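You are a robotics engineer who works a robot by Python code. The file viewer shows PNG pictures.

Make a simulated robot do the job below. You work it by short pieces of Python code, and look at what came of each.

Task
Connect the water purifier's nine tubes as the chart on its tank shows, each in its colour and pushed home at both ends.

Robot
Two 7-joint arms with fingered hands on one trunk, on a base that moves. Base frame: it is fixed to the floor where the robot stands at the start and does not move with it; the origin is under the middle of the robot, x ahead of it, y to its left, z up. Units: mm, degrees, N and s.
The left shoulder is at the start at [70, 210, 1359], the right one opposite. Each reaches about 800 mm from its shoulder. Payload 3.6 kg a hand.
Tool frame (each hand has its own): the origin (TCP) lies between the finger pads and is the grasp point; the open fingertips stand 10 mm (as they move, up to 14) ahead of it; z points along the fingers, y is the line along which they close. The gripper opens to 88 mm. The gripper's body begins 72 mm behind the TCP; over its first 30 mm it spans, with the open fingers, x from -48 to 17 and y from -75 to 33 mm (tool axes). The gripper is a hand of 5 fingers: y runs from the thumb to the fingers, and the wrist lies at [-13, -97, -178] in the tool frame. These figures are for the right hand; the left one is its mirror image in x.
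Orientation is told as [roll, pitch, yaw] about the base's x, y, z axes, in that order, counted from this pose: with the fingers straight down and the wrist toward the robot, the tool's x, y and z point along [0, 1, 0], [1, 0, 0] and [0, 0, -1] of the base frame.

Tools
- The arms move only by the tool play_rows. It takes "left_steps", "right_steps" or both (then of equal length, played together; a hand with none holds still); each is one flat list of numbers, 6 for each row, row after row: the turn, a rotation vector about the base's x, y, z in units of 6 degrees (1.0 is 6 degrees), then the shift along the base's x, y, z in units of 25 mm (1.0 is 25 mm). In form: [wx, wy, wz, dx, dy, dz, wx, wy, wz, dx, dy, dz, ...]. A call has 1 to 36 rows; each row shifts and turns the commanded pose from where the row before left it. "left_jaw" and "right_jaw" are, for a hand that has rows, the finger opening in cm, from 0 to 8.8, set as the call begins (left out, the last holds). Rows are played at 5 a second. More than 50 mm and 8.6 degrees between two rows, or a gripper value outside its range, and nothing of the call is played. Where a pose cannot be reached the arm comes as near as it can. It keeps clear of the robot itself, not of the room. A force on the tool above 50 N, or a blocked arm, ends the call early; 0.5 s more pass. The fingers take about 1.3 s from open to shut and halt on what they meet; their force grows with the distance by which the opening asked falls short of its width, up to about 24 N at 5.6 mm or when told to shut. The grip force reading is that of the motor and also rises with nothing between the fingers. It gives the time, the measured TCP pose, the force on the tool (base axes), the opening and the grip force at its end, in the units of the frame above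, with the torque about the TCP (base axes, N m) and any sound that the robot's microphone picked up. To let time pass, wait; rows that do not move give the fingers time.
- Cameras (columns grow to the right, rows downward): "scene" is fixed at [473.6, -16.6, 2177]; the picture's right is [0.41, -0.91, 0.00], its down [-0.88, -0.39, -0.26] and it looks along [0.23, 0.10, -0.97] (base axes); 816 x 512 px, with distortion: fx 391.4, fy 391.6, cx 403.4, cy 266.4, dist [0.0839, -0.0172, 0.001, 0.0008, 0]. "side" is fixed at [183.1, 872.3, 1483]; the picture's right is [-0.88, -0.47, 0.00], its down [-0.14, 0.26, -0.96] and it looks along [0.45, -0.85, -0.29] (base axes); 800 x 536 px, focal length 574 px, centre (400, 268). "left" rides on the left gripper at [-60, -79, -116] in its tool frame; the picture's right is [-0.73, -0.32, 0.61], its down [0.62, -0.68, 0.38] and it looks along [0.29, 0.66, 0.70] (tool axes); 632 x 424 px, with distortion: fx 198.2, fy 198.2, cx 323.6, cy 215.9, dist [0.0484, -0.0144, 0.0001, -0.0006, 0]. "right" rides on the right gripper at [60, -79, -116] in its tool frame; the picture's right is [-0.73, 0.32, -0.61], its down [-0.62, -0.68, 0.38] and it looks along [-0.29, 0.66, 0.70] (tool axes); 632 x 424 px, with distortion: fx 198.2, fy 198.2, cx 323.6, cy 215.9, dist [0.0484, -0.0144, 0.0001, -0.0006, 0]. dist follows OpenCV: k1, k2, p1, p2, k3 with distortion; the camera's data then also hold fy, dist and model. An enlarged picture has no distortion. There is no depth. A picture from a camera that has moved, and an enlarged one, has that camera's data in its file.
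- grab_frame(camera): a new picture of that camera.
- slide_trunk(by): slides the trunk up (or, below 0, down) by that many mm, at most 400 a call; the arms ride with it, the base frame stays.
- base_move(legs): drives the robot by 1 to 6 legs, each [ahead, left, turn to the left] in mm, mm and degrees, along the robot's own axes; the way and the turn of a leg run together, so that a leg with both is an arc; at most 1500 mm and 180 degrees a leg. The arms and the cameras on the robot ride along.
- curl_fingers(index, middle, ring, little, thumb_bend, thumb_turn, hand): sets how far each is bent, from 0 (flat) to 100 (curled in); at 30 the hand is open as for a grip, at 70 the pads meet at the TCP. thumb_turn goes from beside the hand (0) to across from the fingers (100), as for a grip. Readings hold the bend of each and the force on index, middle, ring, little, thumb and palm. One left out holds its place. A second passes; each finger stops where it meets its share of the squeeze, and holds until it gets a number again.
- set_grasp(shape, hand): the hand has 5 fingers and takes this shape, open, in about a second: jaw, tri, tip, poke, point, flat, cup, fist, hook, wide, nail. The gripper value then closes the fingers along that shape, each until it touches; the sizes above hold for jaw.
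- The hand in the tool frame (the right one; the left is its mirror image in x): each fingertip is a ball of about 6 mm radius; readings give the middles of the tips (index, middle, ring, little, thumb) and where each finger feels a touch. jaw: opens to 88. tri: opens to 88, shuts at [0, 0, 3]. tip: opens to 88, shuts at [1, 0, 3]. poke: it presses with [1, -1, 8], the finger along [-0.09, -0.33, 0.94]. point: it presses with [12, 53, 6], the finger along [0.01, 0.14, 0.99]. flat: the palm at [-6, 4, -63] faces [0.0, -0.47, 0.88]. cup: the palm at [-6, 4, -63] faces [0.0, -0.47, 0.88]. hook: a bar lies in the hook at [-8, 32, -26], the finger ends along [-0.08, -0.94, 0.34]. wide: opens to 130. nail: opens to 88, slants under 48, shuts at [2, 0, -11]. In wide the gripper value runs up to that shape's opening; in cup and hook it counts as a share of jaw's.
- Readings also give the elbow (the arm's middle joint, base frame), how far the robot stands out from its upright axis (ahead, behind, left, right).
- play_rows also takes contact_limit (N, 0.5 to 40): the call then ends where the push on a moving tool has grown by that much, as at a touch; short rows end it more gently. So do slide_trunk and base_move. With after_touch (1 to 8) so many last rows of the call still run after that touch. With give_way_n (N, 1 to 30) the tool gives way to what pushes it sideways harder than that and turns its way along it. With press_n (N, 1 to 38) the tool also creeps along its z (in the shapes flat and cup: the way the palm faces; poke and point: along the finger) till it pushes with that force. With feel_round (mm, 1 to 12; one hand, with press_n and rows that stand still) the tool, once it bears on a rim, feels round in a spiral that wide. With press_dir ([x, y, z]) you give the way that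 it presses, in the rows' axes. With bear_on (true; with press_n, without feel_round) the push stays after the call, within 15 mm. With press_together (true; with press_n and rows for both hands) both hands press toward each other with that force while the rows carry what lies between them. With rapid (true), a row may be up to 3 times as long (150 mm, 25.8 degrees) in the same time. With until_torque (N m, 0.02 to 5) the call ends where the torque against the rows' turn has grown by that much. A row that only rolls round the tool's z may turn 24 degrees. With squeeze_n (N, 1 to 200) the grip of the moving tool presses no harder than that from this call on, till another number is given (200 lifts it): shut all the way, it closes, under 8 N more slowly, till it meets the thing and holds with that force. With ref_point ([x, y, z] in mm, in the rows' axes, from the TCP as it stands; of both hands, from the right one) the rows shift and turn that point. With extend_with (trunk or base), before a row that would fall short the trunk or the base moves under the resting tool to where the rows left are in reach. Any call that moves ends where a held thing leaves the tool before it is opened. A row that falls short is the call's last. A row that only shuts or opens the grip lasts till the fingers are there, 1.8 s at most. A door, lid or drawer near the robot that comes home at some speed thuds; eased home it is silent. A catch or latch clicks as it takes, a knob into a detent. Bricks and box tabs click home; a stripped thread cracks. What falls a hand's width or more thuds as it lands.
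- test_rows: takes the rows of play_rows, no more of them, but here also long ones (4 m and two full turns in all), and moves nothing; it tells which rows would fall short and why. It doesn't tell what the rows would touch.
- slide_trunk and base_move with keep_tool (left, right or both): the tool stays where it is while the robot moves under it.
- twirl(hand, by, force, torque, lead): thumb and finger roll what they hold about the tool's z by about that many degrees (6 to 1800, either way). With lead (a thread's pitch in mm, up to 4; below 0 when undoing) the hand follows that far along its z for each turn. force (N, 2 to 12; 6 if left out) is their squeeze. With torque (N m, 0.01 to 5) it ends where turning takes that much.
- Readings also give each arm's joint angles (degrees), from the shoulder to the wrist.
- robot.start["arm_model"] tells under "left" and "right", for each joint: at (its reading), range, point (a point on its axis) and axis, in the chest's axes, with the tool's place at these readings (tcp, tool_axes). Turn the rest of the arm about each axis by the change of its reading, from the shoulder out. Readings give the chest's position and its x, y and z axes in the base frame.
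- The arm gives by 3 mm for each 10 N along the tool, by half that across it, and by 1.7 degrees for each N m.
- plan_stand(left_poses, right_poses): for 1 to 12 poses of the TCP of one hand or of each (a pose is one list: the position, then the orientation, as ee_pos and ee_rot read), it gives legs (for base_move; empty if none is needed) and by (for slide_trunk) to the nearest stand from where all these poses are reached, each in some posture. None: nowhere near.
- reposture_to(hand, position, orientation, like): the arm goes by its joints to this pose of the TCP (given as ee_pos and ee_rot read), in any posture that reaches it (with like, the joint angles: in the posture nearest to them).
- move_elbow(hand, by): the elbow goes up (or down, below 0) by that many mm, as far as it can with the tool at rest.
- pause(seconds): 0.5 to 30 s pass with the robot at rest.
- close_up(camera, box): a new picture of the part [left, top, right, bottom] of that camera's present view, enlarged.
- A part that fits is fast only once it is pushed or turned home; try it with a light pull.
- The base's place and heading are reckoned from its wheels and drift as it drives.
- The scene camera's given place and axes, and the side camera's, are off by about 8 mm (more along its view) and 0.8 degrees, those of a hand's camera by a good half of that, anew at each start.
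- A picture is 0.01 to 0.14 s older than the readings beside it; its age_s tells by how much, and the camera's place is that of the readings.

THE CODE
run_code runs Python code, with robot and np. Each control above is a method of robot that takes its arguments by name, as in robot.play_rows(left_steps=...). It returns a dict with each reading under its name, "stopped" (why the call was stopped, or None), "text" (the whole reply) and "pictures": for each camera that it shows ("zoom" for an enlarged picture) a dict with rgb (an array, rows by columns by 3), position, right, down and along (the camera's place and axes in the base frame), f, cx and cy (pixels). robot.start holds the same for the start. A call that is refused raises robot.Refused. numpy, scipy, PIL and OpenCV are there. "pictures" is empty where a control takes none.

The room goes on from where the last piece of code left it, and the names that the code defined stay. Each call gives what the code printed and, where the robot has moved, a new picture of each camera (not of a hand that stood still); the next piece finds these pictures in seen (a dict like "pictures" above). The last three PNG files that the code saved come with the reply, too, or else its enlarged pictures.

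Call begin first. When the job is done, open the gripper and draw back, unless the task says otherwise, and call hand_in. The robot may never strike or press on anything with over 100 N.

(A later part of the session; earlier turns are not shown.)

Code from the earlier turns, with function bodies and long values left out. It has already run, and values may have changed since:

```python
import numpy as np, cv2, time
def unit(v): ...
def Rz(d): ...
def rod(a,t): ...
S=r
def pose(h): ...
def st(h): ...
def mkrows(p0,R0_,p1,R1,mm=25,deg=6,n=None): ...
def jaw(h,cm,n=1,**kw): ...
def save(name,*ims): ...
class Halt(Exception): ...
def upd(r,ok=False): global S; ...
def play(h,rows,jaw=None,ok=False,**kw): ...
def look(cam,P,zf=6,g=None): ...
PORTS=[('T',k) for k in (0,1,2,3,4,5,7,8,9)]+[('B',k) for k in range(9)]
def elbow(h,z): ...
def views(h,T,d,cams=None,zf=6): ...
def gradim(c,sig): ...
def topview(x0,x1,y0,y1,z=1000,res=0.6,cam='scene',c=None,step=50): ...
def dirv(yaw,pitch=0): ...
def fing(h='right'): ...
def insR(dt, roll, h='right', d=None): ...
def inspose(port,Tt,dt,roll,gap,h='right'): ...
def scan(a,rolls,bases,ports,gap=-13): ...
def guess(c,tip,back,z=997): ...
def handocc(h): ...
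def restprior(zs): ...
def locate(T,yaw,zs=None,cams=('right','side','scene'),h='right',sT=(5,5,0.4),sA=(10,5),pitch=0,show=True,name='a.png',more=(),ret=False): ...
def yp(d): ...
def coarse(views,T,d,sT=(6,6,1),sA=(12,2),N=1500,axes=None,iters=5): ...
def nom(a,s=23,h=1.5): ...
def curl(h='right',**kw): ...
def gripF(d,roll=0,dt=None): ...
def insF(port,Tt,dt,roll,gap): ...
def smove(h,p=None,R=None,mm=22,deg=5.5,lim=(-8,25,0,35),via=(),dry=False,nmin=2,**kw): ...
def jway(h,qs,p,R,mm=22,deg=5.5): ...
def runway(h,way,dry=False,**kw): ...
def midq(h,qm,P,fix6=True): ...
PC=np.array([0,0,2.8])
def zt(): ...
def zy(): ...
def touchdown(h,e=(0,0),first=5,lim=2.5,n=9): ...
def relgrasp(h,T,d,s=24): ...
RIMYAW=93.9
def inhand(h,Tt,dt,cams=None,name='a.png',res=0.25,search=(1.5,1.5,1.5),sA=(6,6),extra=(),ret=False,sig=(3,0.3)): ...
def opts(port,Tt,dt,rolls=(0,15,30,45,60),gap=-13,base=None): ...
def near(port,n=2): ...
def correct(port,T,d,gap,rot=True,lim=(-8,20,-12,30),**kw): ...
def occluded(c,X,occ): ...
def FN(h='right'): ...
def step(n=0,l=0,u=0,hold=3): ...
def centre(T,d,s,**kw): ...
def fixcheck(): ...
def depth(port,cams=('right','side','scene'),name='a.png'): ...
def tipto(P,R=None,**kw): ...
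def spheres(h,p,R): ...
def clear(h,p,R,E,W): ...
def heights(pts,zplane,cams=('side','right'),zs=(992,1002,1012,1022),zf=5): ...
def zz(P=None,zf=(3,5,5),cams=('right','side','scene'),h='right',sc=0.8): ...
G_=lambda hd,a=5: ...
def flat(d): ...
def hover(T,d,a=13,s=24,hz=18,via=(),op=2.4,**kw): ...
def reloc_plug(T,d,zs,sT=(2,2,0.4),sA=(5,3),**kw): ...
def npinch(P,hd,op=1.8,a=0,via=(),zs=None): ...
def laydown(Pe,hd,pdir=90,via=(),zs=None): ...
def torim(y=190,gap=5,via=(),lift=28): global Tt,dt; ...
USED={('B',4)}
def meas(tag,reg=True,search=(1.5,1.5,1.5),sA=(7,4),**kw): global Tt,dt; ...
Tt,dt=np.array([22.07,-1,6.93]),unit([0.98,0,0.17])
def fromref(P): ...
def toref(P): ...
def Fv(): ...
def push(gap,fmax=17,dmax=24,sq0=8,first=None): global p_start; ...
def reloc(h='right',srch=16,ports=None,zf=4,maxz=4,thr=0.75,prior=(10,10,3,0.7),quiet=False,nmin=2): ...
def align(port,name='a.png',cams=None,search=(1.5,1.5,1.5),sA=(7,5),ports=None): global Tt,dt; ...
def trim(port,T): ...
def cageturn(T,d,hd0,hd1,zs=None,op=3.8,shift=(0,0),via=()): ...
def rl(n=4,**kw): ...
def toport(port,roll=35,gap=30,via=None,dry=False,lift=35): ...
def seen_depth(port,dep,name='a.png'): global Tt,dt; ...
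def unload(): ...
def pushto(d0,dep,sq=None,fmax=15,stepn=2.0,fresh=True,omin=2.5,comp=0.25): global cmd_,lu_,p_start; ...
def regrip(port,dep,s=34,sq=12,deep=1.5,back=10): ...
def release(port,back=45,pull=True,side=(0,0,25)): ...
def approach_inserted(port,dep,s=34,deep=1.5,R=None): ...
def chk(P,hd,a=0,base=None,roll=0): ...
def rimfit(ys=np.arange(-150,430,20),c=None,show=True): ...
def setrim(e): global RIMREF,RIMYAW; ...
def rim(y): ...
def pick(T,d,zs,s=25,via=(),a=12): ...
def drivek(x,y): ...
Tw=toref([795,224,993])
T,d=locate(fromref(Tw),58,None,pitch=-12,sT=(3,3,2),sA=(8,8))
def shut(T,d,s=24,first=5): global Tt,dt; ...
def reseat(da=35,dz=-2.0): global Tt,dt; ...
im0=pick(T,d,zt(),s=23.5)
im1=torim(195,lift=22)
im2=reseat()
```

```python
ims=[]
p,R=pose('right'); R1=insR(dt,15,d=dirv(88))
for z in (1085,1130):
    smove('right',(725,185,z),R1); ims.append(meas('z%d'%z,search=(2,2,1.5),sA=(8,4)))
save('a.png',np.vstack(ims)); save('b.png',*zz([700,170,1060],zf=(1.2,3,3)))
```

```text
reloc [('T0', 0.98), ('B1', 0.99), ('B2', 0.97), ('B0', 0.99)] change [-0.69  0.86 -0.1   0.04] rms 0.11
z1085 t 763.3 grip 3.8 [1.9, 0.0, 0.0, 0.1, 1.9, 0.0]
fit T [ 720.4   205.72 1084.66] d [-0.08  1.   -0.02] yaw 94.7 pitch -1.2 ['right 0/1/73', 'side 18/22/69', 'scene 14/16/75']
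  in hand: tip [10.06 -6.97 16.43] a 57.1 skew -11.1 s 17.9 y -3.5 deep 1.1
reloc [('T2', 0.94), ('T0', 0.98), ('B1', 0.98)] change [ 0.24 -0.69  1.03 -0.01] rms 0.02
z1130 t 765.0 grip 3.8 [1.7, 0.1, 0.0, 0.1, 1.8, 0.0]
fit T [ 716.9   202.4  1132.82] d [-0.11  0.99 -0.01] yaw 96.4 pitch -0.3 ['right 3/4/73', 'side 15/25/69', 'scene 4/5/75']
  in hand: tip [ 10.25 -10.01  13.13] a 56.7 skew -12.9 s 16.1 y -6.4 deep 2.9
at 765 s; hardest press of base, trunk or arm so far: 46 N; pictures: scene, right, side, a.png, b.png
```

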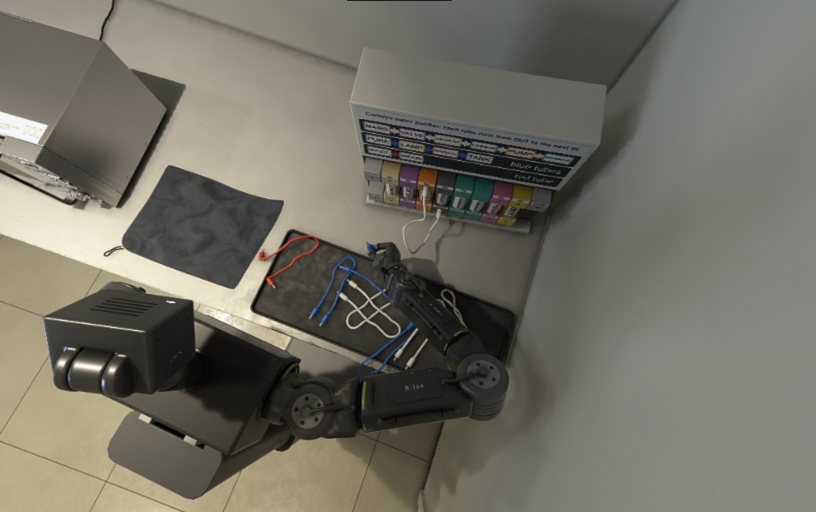

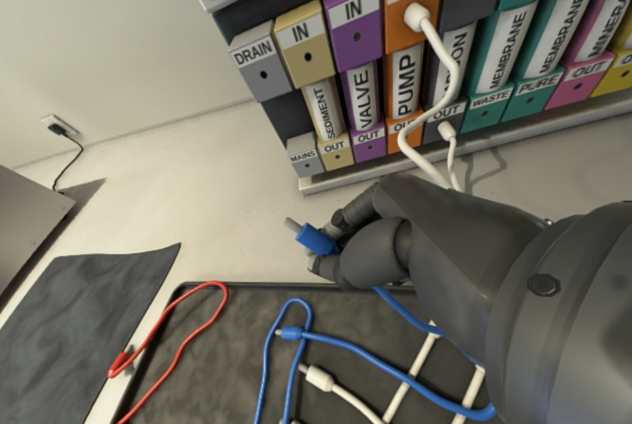

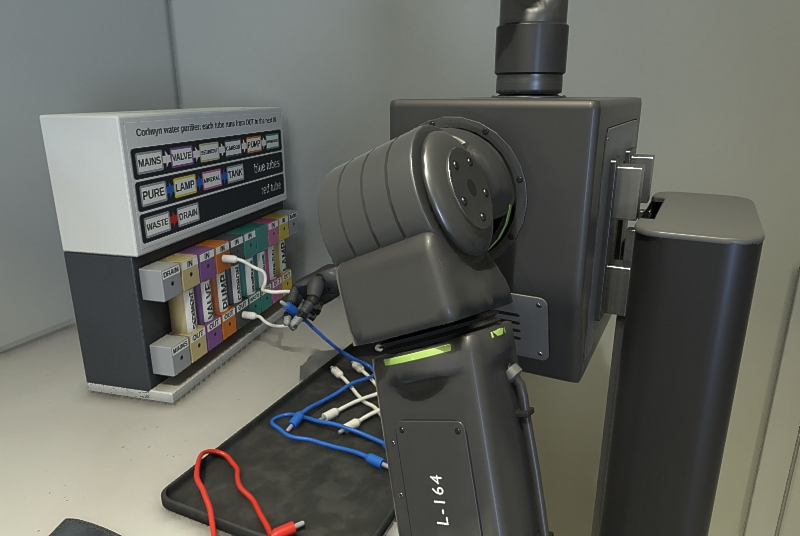

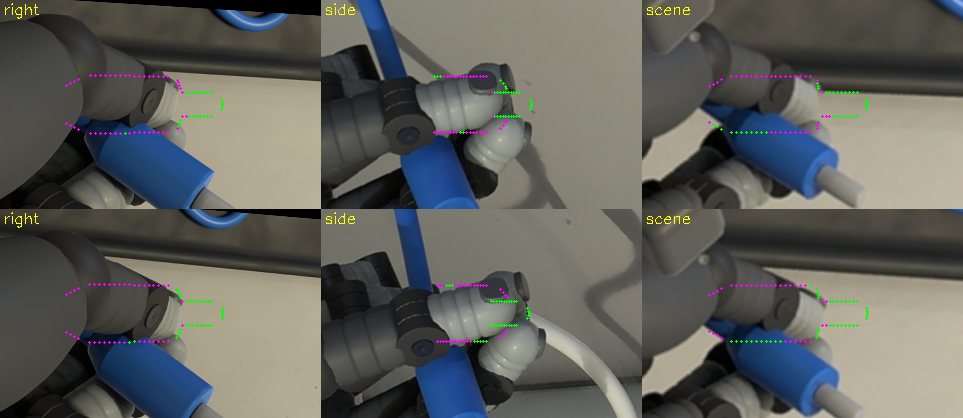

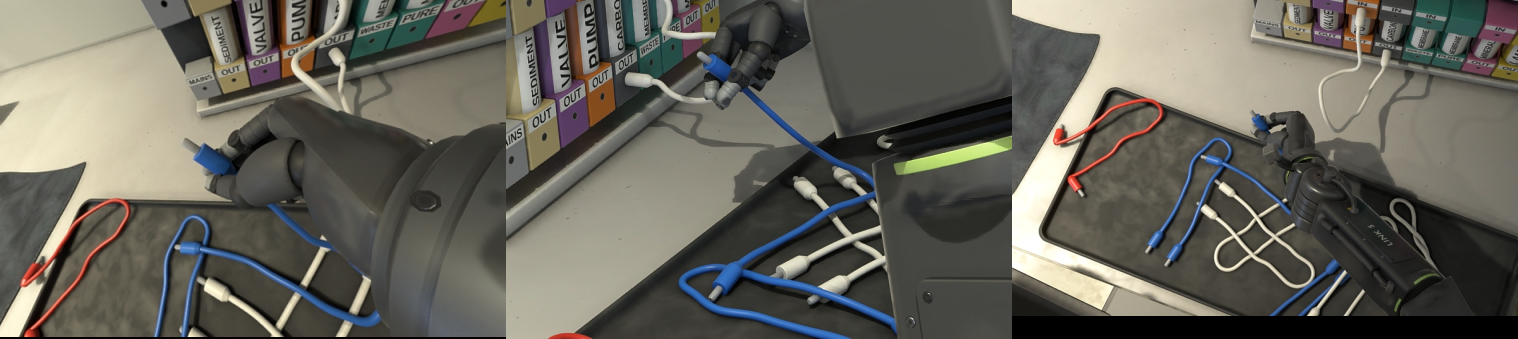

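```python
Ra=G_(95,35); Rb_=G_(100,12)
via=[((650,30,1140),Ra),((660,-60,1110),Ra),((770,-55,1050),G_(100,20))]
smove('right',(805,-45,1002),Rb_,via=via,dry=True)
try:
    smove('right',(805,-45,1003),Rb_,via=via,mm=18)
except Halt as e: print(e)
st('right'); fing(); save('a.png',*zz([760,-20,1010],zf=(1.3,3,3)))
```

```text
rows 23 clear [  1.26  82.81 121.06  35.15] margin 1 [  94.11   57.42 -143.18   85.27  140.43   -3.09  -24.71] [ 527.49 -156.78 1390.62] every row is in reach
predicted clearance [  2.26  83.81 121.06  34.97] elbow [ 527.38 -156.9  1391.5 ]
right t 765.0 p [724.4, 184.7, 1130.0] rot [52.9, 14.9, -7.0] F [-0.7, 0.0, -0.3] M [0.01, -0.03, -0.03] open 0.3 grip 3.8 
   q [93.2, 64.0, -126.2, 124.5, 22.1, -17.6, 137.3] elbow [502.0, -171.6, 1393.3]
  tips [[6.8, 2.3, 4.1], [-7.8, 2.2, 2.3], [-0.1, -4.5, 2.6]] touch [[7.2, 4.1, -14.3], [2.8, -8.6, -15.8]] f [1.7, 0.1, 0.0, 0.1, 1.8, 0.0] open 0.3 grip 3.8 t 765.0
at 765 s; hardest press of base, trunk or arm so far: 46 N; pictures: scene, side, a.png
```

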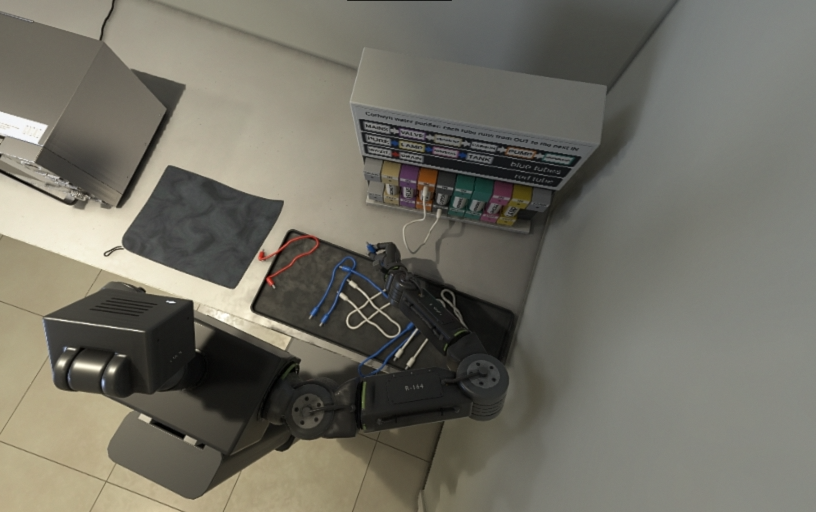

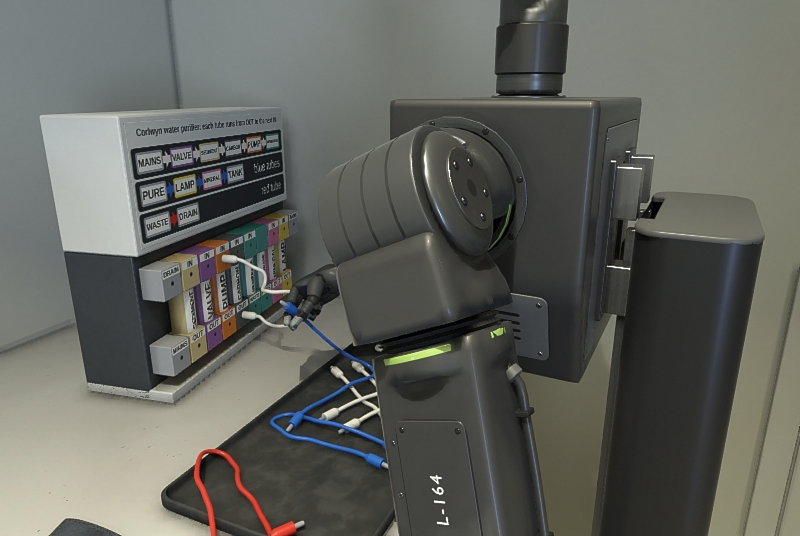

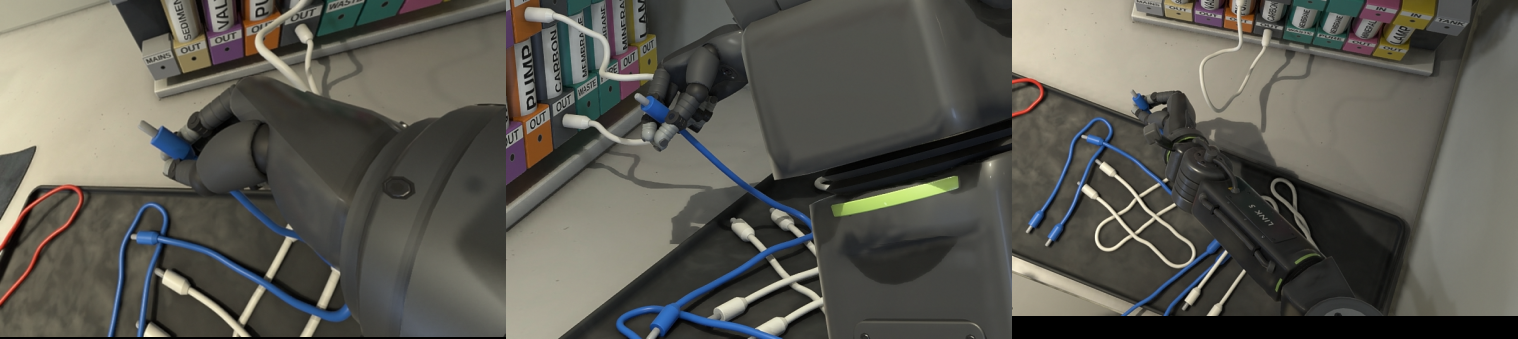

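```python
Ra=G_(65,15); Rb_=G_(80,10)
via=[((700,120,1135),G_(75,25)),((670,10,1140),Ra),((690,-60,1110),Ra),((770,-55,1050),G_(75,12))]
smove('right',(810,-45,1003),Rb_,via=via,dry=True)
try:
    smove('right',(810,-45,1003),Rb_,via=via,mm=18)
except Halt as e: print(e)
st('right'); fing(); save('a.png',*zz([760,-20,1010],zf=(1.3,3,3)))
```

```text
rows 24 clear [  2.52  85.06 119.61  34.9 ] margin 1 [  93.33   57.94 -139.86   93.03   24.43  -20.59  104.98] [ 526.14 -157.67 1389.14] every row is in reach
predicted clearance [  2.52  85.06 119.61  34.91] elbow [ 525.88 -157.83 1388.86]
right t 765.0 p [724.4, 184.7, 1130.0] rot [52.9, 14.9, -7.0] F [-0.7, 0.0, -0.3] M [0.01, -0.03, -0.03] open 0.3 grip 3.8 
   q [93.2, 64.0, -126.2, 124.5, 22.1, -17.6, 137.3] elbow [502.0, -171.6, 1393.3]
  tips [[6.8, 2.3, 4.1], [-7.8, 2.2, 2.3], [-0.1, -4.5, 2.6]] touch [[7.2, 4.1, -14.3], [2.8, -8.6, -15.8]] f [1.7, 0.1, 0.0, 0.1, 1.8, 0.0] open 0.3 grip 3.8 t 765.0
at 765 s; hardest press of base, trunk or arm so far: 46 N; pictures: scene, side, a.png
```

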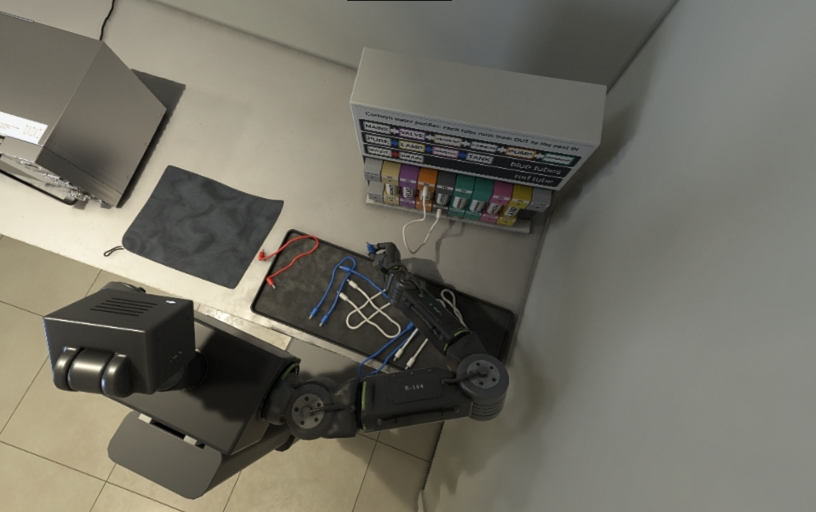

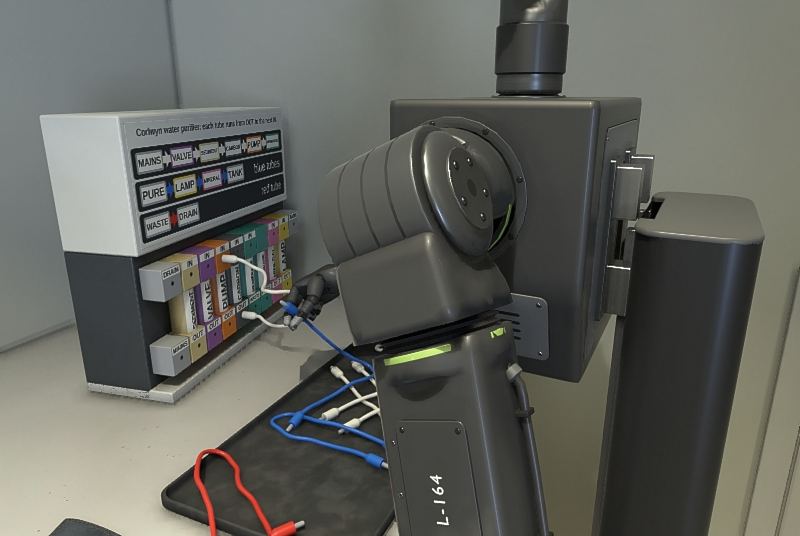

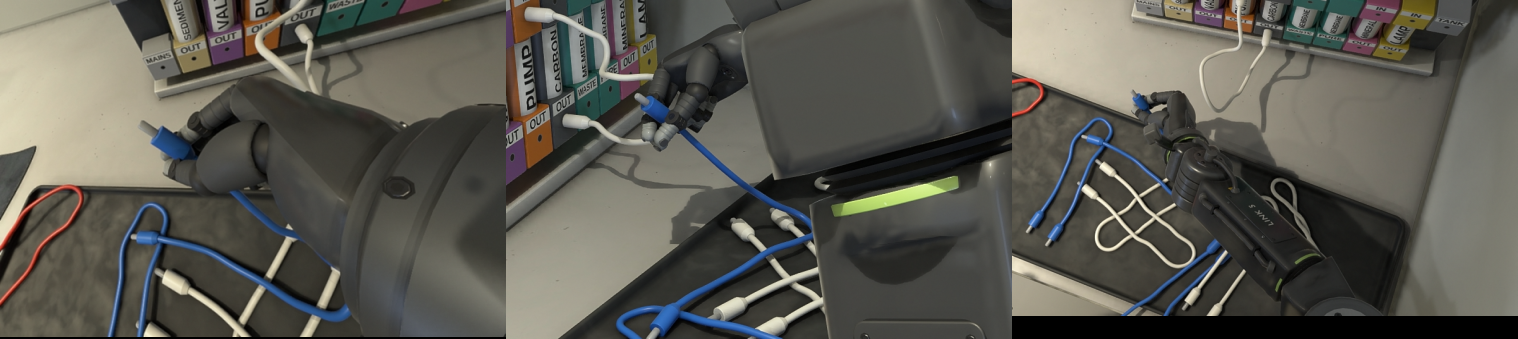

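```python
dflt=list(smove.__defaults__); print(dflt); dflt[4]=(-8,25,0,28); smove.__defaults__=tuple(dflt)
elbow('right',1360)
smove('right',(810,-45,1003),Rb_,via=via,dry=True)
try:
    smove('right',(810,-45,1003),Rb_,via=via,mm=18)
except Halt as e: print(e)
st('right'); fing(); save('a.png',*zz([760,-20,1010],zf=(1.3,3,3)))
```

```text
[None, None, 22, 5.5, (-8, 25, 0, 35), (), False, 2]
rows 24 clear [  2.52  85.06 119.61  34.84] margin 1 [  75.81   64.44 -113.81   93.17   36.61  -26.41   80.82] [ 495.27 -172.5  1350.69] every row is in reach
  >> stopped in row 10 (right hand): the held thing left the tool; the commanded pose is now the measured one
stopped in row 10 (right hand): the held thing left the tool; the commanded pose is now the measured one
right t 768.5 p [697.6, 102.8, 1135.1] rot [23.5, 0.2, -16.7] F [-0.3, -0.8, 0.4] M [-0.02, -0.01, -0.01] open 0.3 grip 6.0 
   q [78.6, 76.1, -104.3, 140.3, 26.2, -56.6, 109.0] elbow [440.5, -193.4, 1374.9]
  tips [[7.8, 1.9, 3.4], [-7.7, 2.0, 3.0], [0.7, -3.7, 1.8]] touch [] f [0.1, 0.0, 0.0, 0.0, 0.0, 0.1] open 0.3 grip 6.0 t 768.5
at 769 s; hardest press of base, trunk or arm so far: 46 N; pictures: scene, right, side, a.png
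```

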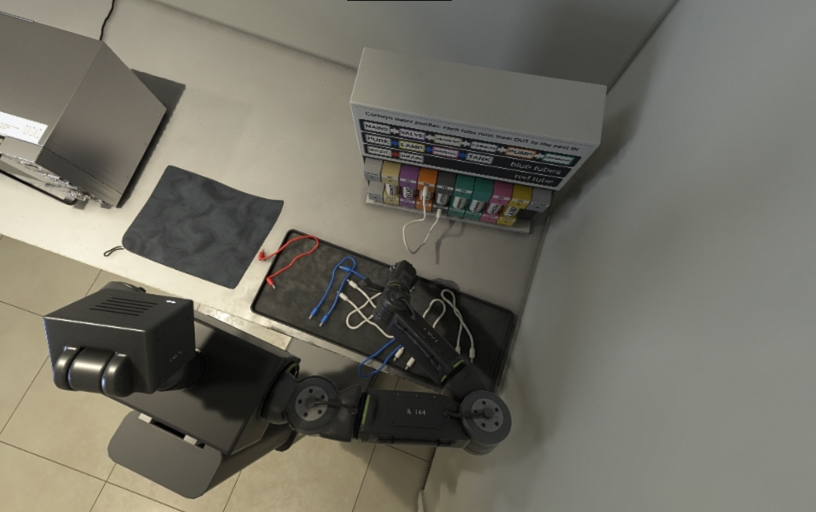

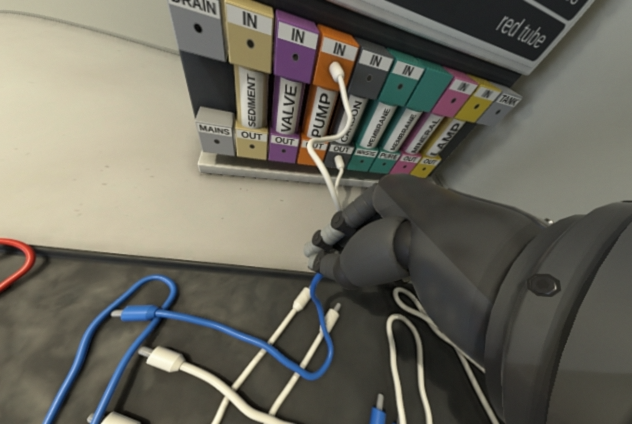

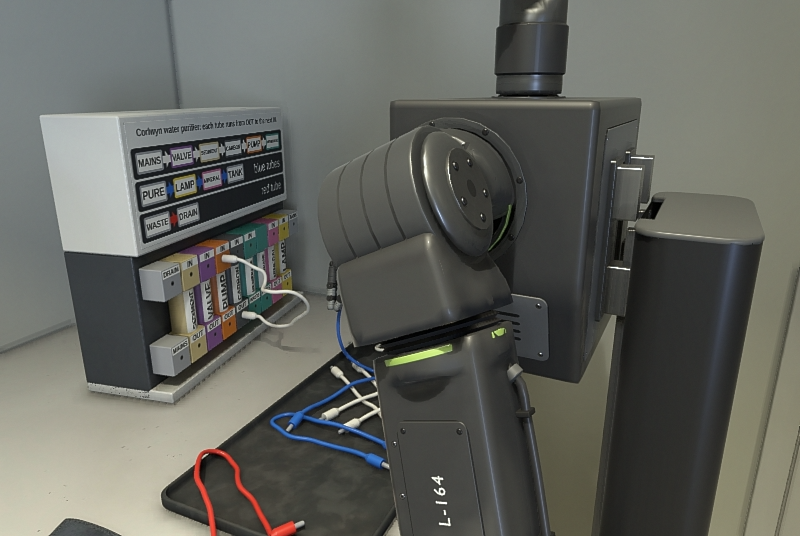

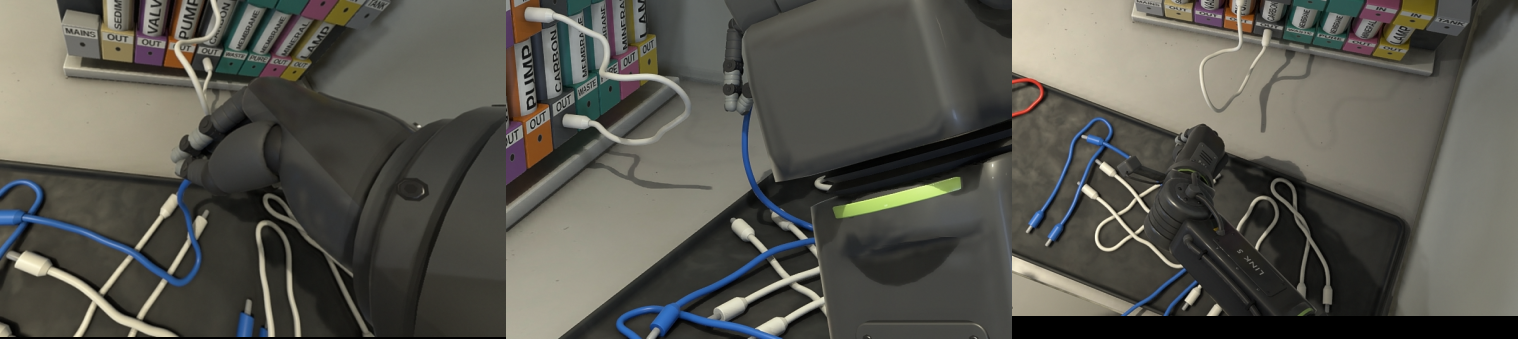

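```python
try:
    smove('right',(785,205,1012),G_(75,15),via=[((745,160,1095),G_(75,20))],mm=12)
except Halt as e: print(e)
fing(); a=zz([760,170,1010],zf=(1.5,4,4)); jaw('right',4.0,4); smove('right',(780,215,1100),G_(75,15),mm=12); b=zz([760,170,1010],zf=(1.5,4,4)); save('a.png',*a); save('b.png',*b)
```

```text
tips [[6.7, -0.3, 2.2], [-7.1, 0.6, 3.9], [-1.1, -4.8, 2.2]] touch [] f [0.2, 0.0, 0.1, 0.1, 0.3, 0.1] open 0.3 grip 4.8 t 772.7
at 777 s; hardest press of base, trunk or arm so far: 46 N; pictures: scene, right, side, a.png, b.png
```

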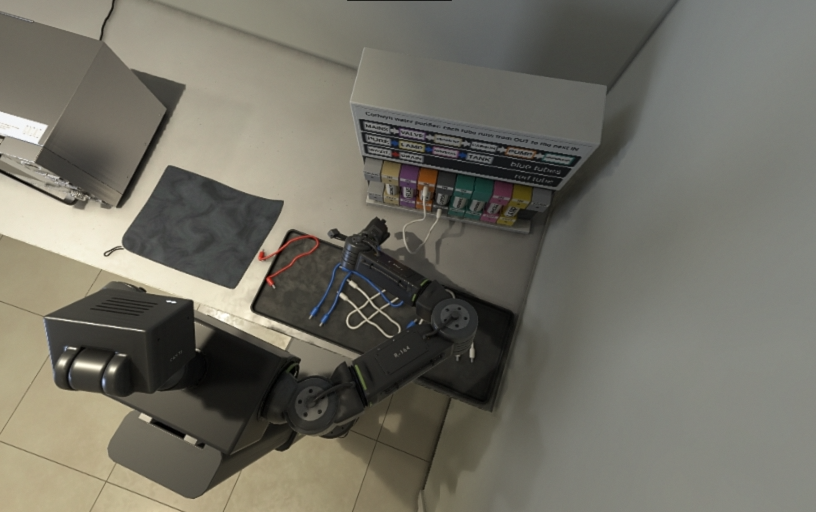

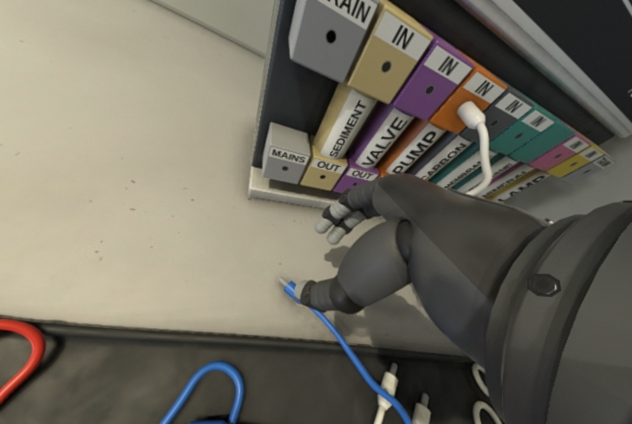

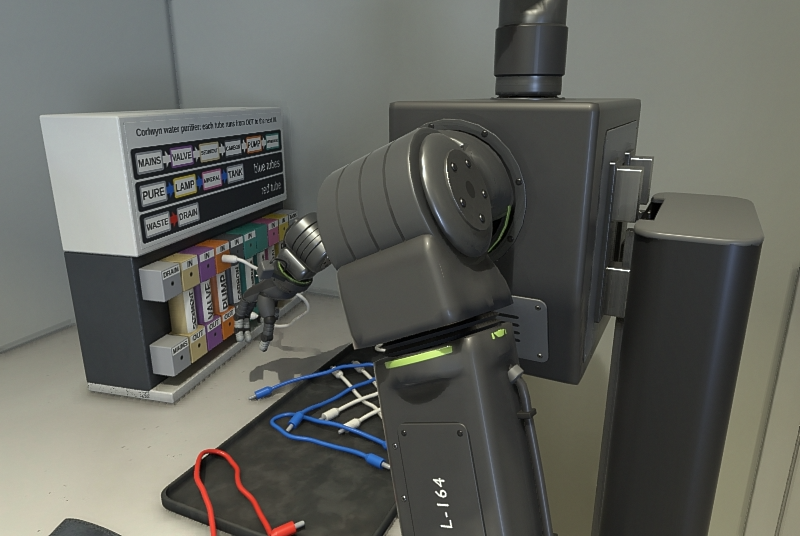

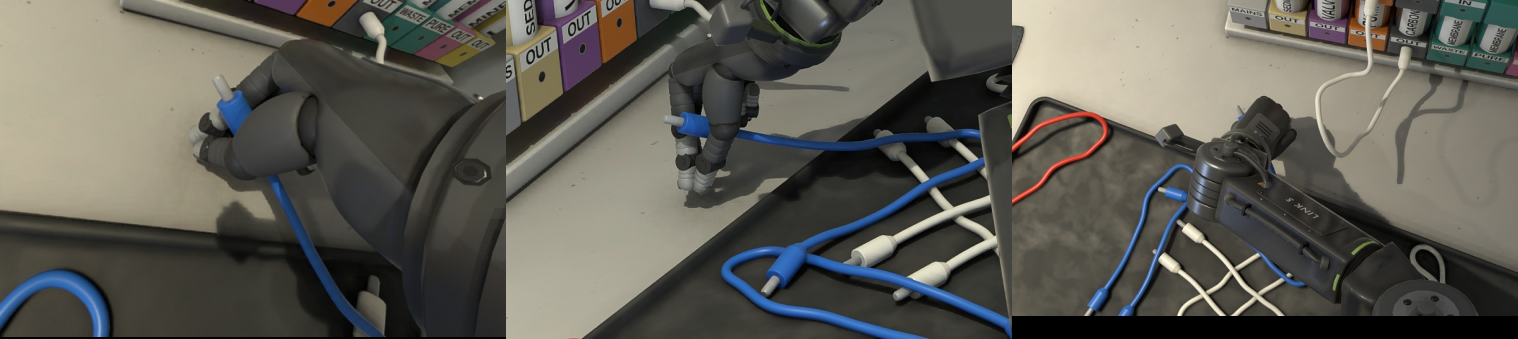

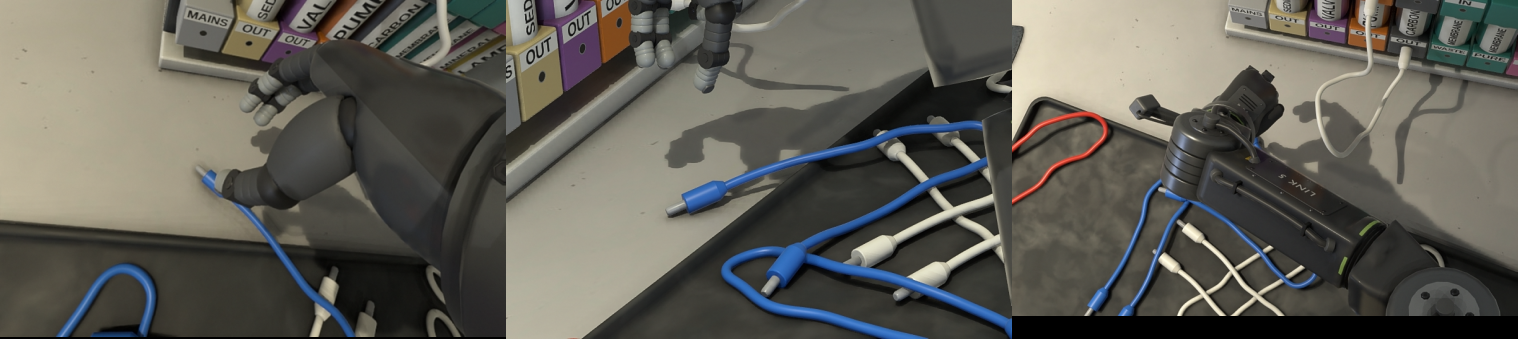

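```python
def ff(n=3):
    f=np.array(S['right_finger forces']); return 'I %.1f M %.1f T %.1f o %.1f'%(f[0],f[1],f[4],S['right_opening'])
def reseat(at=47,deep=-1.0,sq=7):
    global Tt,dt
    dr=dirv(RIMYAW); p,R=pose('right'); C=p+R@(Tt-dt*24); e=rim(C[1])-C
    if -e[2]-7>0.8: touchdown('right',[e[0],0],first=max(0.5,-e[2]-7-3),lim=1.6,n=7)
    p,R=pose('right'); C=p+R@(Tt-dt*24); print('  on rim',C-rim(C[1]),S['right_wrist_force'])
    T0=p+R@Tt; da=at-np.degrees(np.arcsin(R[2,0])); Rn=rod(unit(np.cross(dr,[0,0,1.])),np.radians(da))@R; Cn=p+R@(Tt-dt*22.5); pn=Cn+[0,0,-deep-1.0]-Rn@PC
    play('right',mkrows(p,R,pn,Rn,n=8),0,squeeze_n=4); print('  F',S['right_wrist_force'],ff())
    p,R=pose('right'); Tt=R.T@(T0-p); dt=R.T@dr
    play('right',[[0,0,0,0,0,0.2]]+[[0]*6]*1,0,squeeze_n=sq); im=meas('reseat',search=(2,2,1.5),sA=(8,4)); fing(); return im
jaw('right',2.4,2); rl(); c=look('side',[790,215,996],6); T,d=locate([795,228,993],58,None,pitch=-11,sT=(5,5,2),sA=(12,6))
im0=pick(T,d,zt(),s=23.5); im1=torim(195,lift=22); im2=reseat(); save('a.png',np.vstack([im0,im1,im2]))
```

```text
reloc [('T0', 0.98), ('T1', 0.97), ('T2', 0.95), ('B0', 0.99)] change [-1.08  1.59 -1.59  0.01] rms 0.02
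fit T [794.82 224.17 992.55] d [ 0.53  0.82 -0.19] yaw 57.1 pitch -11.2 ['right 73/74/75', 'side 68/77/77', 'scene 0/0/71']
reloc [('B0', 0.97), ('B1', 0.97), ('B2', 0.96), ('B3', 0.99)] change [ 0.23 -1.46  0.27 -0.02] rms 0.03
fit T [794.92 222.78 992.91] d [ 0.54  0.82 -0.2 ] yaw 56.8 pitch -11.4 ['right 43/50/77', 'side 57/62/77', 'scene 0/0/69']
  rel [-5.76 -0.67 15.86]
  >> stopped in row 9 (right hand): the force on the tool changed by as much as was asked; the commanded pose now lies on the row's line, as far along as the tool got
  rel at touch [-0.3   1.61  1.65] PCz-Cz 1.6
  tips [[6.8, 8.9, 2.1], [-6.9, 9.8, 2.2], [0.6, -12.5, 2.1]] touch [[7.1, 5.1, 3.9], [-8.8, 5.7, 6.2], [0.3, -9.3, 3.3]] f [2.0, 7.3, 0.0, 0.0, 5.2, 0.0] open 9.8 grip 6.2 t 784.8
reloc [('B0', 0.97), ('B1', 0.98), ('B2', 0.95), ('B3', 0.99)] change [ 0.95 -0.34  1.43  0.03] rms 0.03
shut t 784.8 grip 6.2 [2.0, 7.3, 0.0, 0.0, 5.2, 0.0]
fit T [794.36 223.06 994.44] d [ 0.54  0.82 -0.18] yaw 56.6 pitch -10.2 ['right 34/38/77', 'side 44/45/77', 'scene 0/0/71']
  in hand: tip [21.76  0.42 12.11] a 22.3 skew 0.3 s 23.7 y 0.3 deep -0.3
reloc [('B0', 0.98), ('B1', 0.98), ('B2', 0.95), ('B3', 0.99)] change [-0.01  0.45 -2.11 -0.01] rms 0.03
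rim t 787.5 grip 6.4 [2.3, 2.7, 0.0, 0.0, 4.9, 0.0]
fit T [ 731.15  219.66 1019.45] d [-0.04  0.99  0.11] yaw 92.1 pitch 6.1 ['right 31/36/77', 'side 37/51/69', 'scene 32/32/75']
  in hand: tip [22.93 -0.5  11.35] a 16.3 skew 0.9 s 24.4 y -0.9 deep -1.8
  centre-rim [-1.09 -0.   10.93] yaw,pitch (92.06912687599453, 6.1289486080410915)
  >> stopped in row 6 (right hand): the force on the tool changed by as much as was asked; the commanded pose now lies on the row's line, as far along as the tool got
  on rim [-0.37 -0.    6.32] [-0.4, -0.2, -0.1]
  F [0.9, 0.1, 0.8] I 2.0 M 1.2 T 2.8 o 9.2
reloc [('B1', 0.98), ('B2', 0.95), ('B0', 0.98), ('B3', 0.98)] change [ 0.24 -0.28  1.71 -0.02] rms 0.04
reseat t 792.4 grip 4.5 [2.9, 1.9, 0.1, 0.0, 4.3, 0.1]
fit T [ 731.93  219.56 1018.45] d [-0.04  1.    0.02] yaw 92.4 pitch 1.3 ['right 38/38/73', 'side 41/51/69', 'scene 42/44/75']
  in hand: tip [17.76  0.42 18.68] a 45.7 skew 0.7 s 23.8 y 0.1 deep 1.6
  tips [[6.2, 9.3, 3.7], [-5.7, 7.8, 2.9], [-0.6, -13.0, 1.7]] touch [[5.8, 4.8, 4.6], [-5.3, 3.4, 2.0], [-0.1, -7.8, 2.2]] f [2.9, 1.9, 0.1, 0.0, 4.3, 0.1] open 8.7 grip 4.5 t 792.4
at 793 s; hardest press of base, trunk or arm so far: 46 N; pictures: scene, right, side, b.png, a.png
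```

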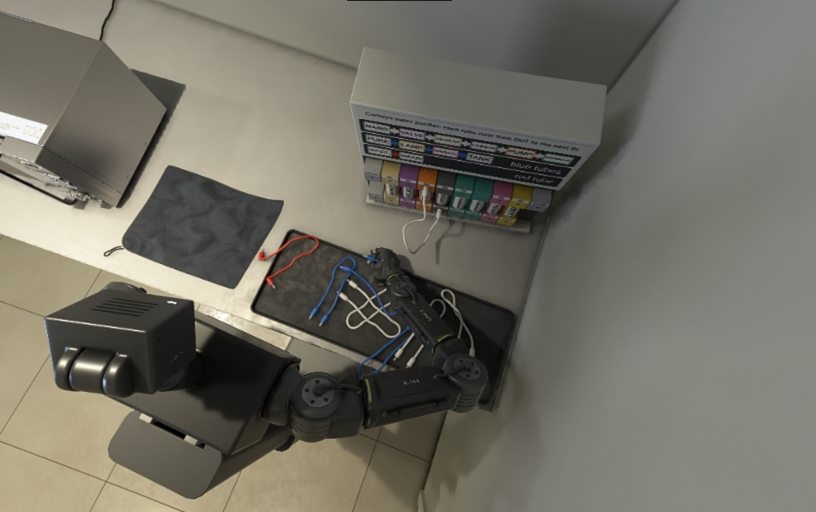

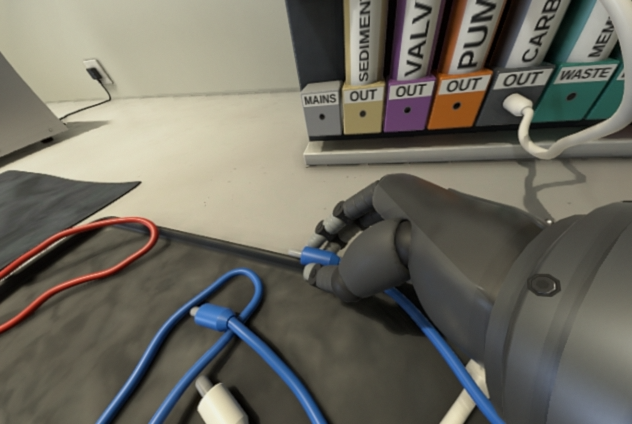

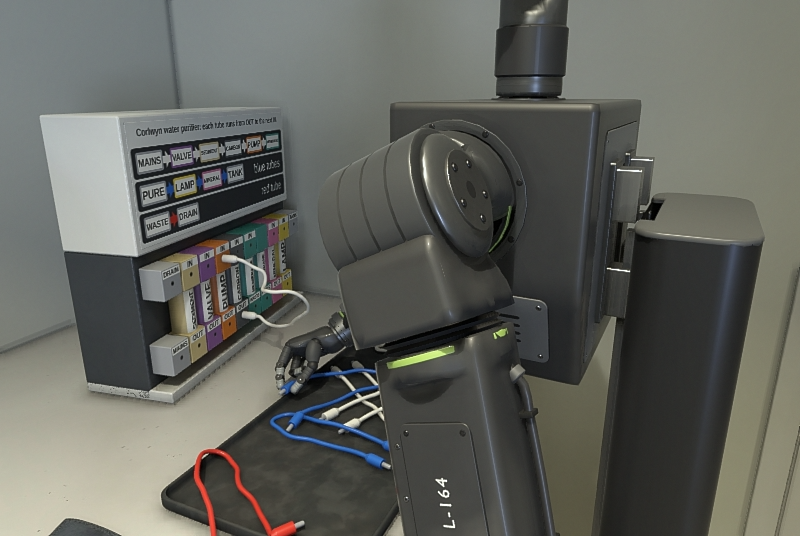

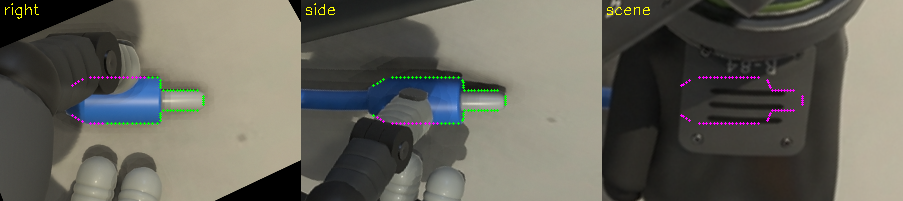

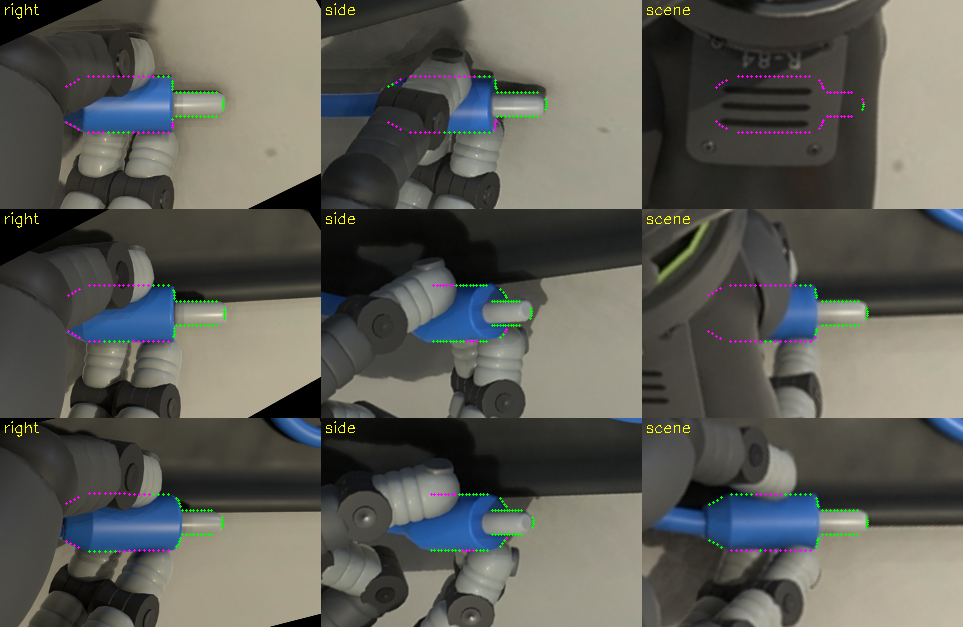

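```python
def hand_state():
    s_=(Tt-PC)@dt; o=Tt-dt*s_-PC; u_=unit([dt[2],0,-dt[0]]); ft=np.array(S['right_fingertips'])
    ref=(((ft[0]+ft[1])/2+ft[4])/2-PC)@u_
    return s_,o@u_-ref*0.5,np.degrees(np.arctan2(dt[2],dt[0]))
def adjust(target=-1.3,tol=0.9,n=3):
    global Tt,dt
    ims=[]
    for k in range(n):
        s_,dp,a_=hand_state(); p,R=pose('right'); C=p+R@(Tt-dt*24); h=C[2]-rim(C[1])[2]-7; print('  adjust: deep %.1f, above rim %.1f'%(dp,h),ff())
        if abs(dp-target)<tol: break
        if dp>target:
            play('right',[[0,0,0,(rim(C[1])[0]-C[0])/25,0,-(h+0.3)/25]]+[[0]*6]); T0=pose('right')[0]+R@Tt
            play('right',[[0]*6]*2,1.35); play('right',[[0,0,0,0,0,(dp-target)/25]]+[[0]*6])
        else:
            play('right',[[0,0,0,(rim(C[1])[0]-C[0])/25,0,-h/25]]+[[0]*6],0,squeeze_n=1.5); T0=pose('right')[0]+R@Tt
            play('right',[[0,0,0,0,0,(dp-target-0.3)/25]]+[[0]*6]*2)
        play('right',[[0]*6]*4,0,squeeze_n=6); p,R=pose('right'); Tt=R.T@(T0-p); ims.append(meas('adj',search=(1.5,1.5,1.5),sA=(6,4)))
    return ims
ims=adjust(); fing(); save('a.png',np.vstack(ims))
```

```text
adjust: deep 1.6, above rim 3.2 I 2.9 M 1.9 T 4.3 o 8.7
reloc [('B2', 0.97), ('B3', 0.98)] change [-0.07 -0.06 -0.1   0.  ] rms 0.01
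adj t 797.3 grip 3.1 [0.0, 0.3, 0.0, 0.0, 0.0, 0.0]
fit T [ 729.94  223.13 1018.66] d [-0.02  0.99  0.14] yaw 91.0 pitch 8.4 ['right 7/14/73', 'side 33/37/69', 'scene 18/21/77']
  in hand: tip [18.66 -1.64 21.1 ] a 38.6 skew 2.1 s 25.9 y -2.6 deep -2.6
  adjust: deep -2.7, above rim 0.6 I 0.0 M 0.3 T 0.0 o 0.1
reloc [('B1', 0.97), ('B2', 0.95), ('B0', 0.98), ('B3', 0.98)] change [-1.8   0.25 -1.36 -0.01] rms 0.04
adj t 800.5 grip 6.1 [0.0, 0.3, 0.0, 0.1, 0.1, 0.1]
fit T [ 727.77  221.36 1017.46] d [-0.14  0.99  0.08] yaw 97.8 pitch 4.8 ['right 10/15/73', 'side 25/35/69', 'scene 11/15/75']
  in hand: tip [17.44 -4.65 21.27] a 42.2 skew -4.7 s 25.6 y -2.6 deep -2.0
  adjust: deep -2.1, above rim 2.2 I 0.0 M 0.3 T 0.1 o 0.1
  tips [[6.9, 1.2, 2.8], [-7.0, 6.2, 3.7], [1.1, -5.0, 2.4]] touch [] f [0.0, 0.3, 0.0, 0.1, 0.1, 0.1] open 0.1 grip 6.1 t 800.5
at 801 s; hardest press of base, trunk or arm so far: 46 N; pictures: scene, right, side, a.png
```

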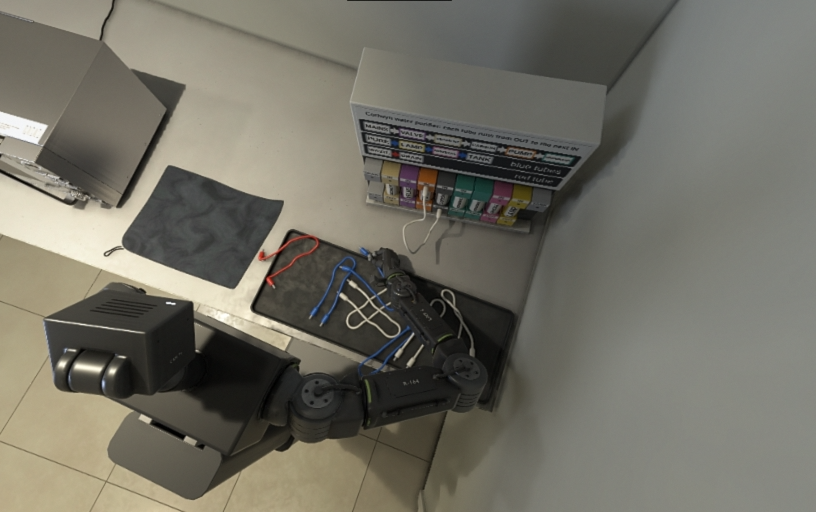

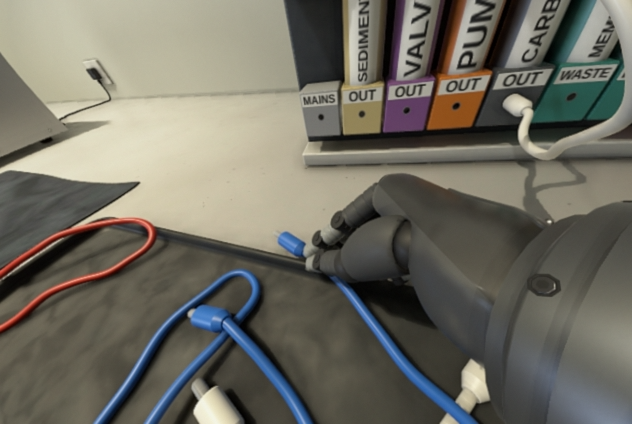

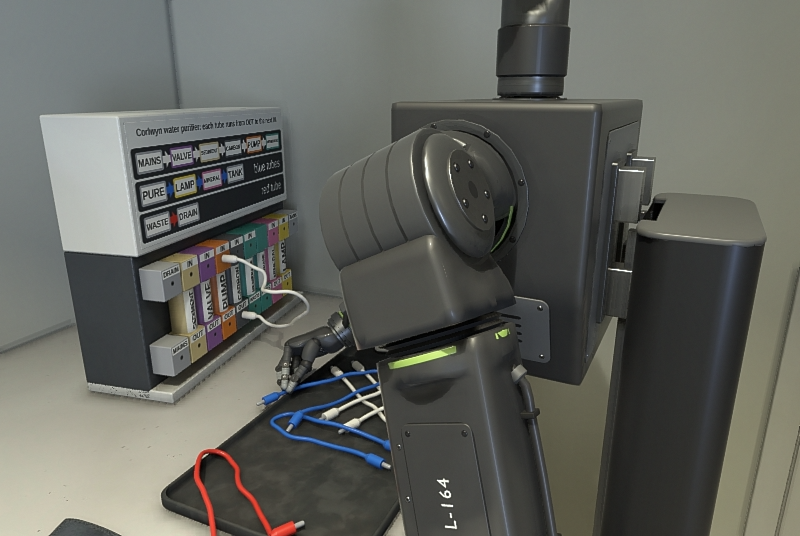

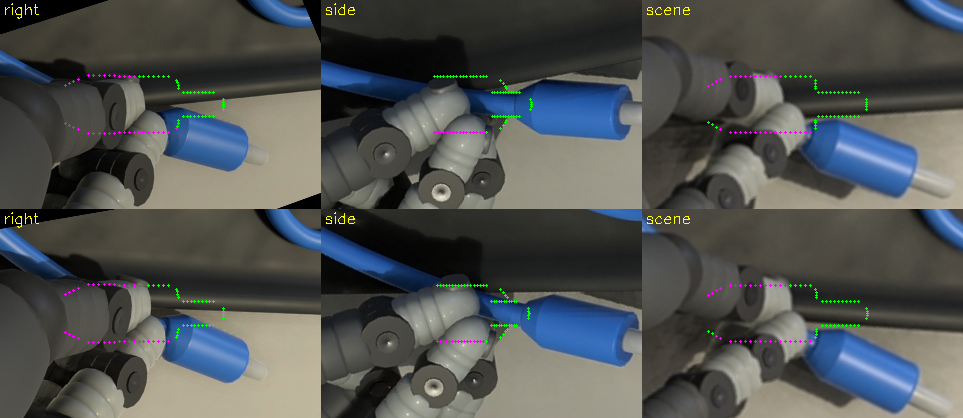

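```python
jaw('right',2.4,2); p,R=pose('right'); smove('right',(720,330,1120),G_(80,20),via=[(p+[0,0,50],R)]); rl()
save('a.png',topview(560,860,-20,330,z=1005,res=0.45), topview(560,860,-20,330,z=1005,res=0.45,c=look('side',[700,170,1000],3)))
```

```text
off target by 3.6 mm 0.1 deg [ 2.5  1.3 -2.3]
reloc [('T0', 0.98), ('T1', 0.98), ('T2', 0.96)] change [1.1  1.24 0.52 0.  ] rms 0.03
at 805 s; hardest press of base, trunk or arm so far: 46 N; pictures: scene, right, side, a.png
```

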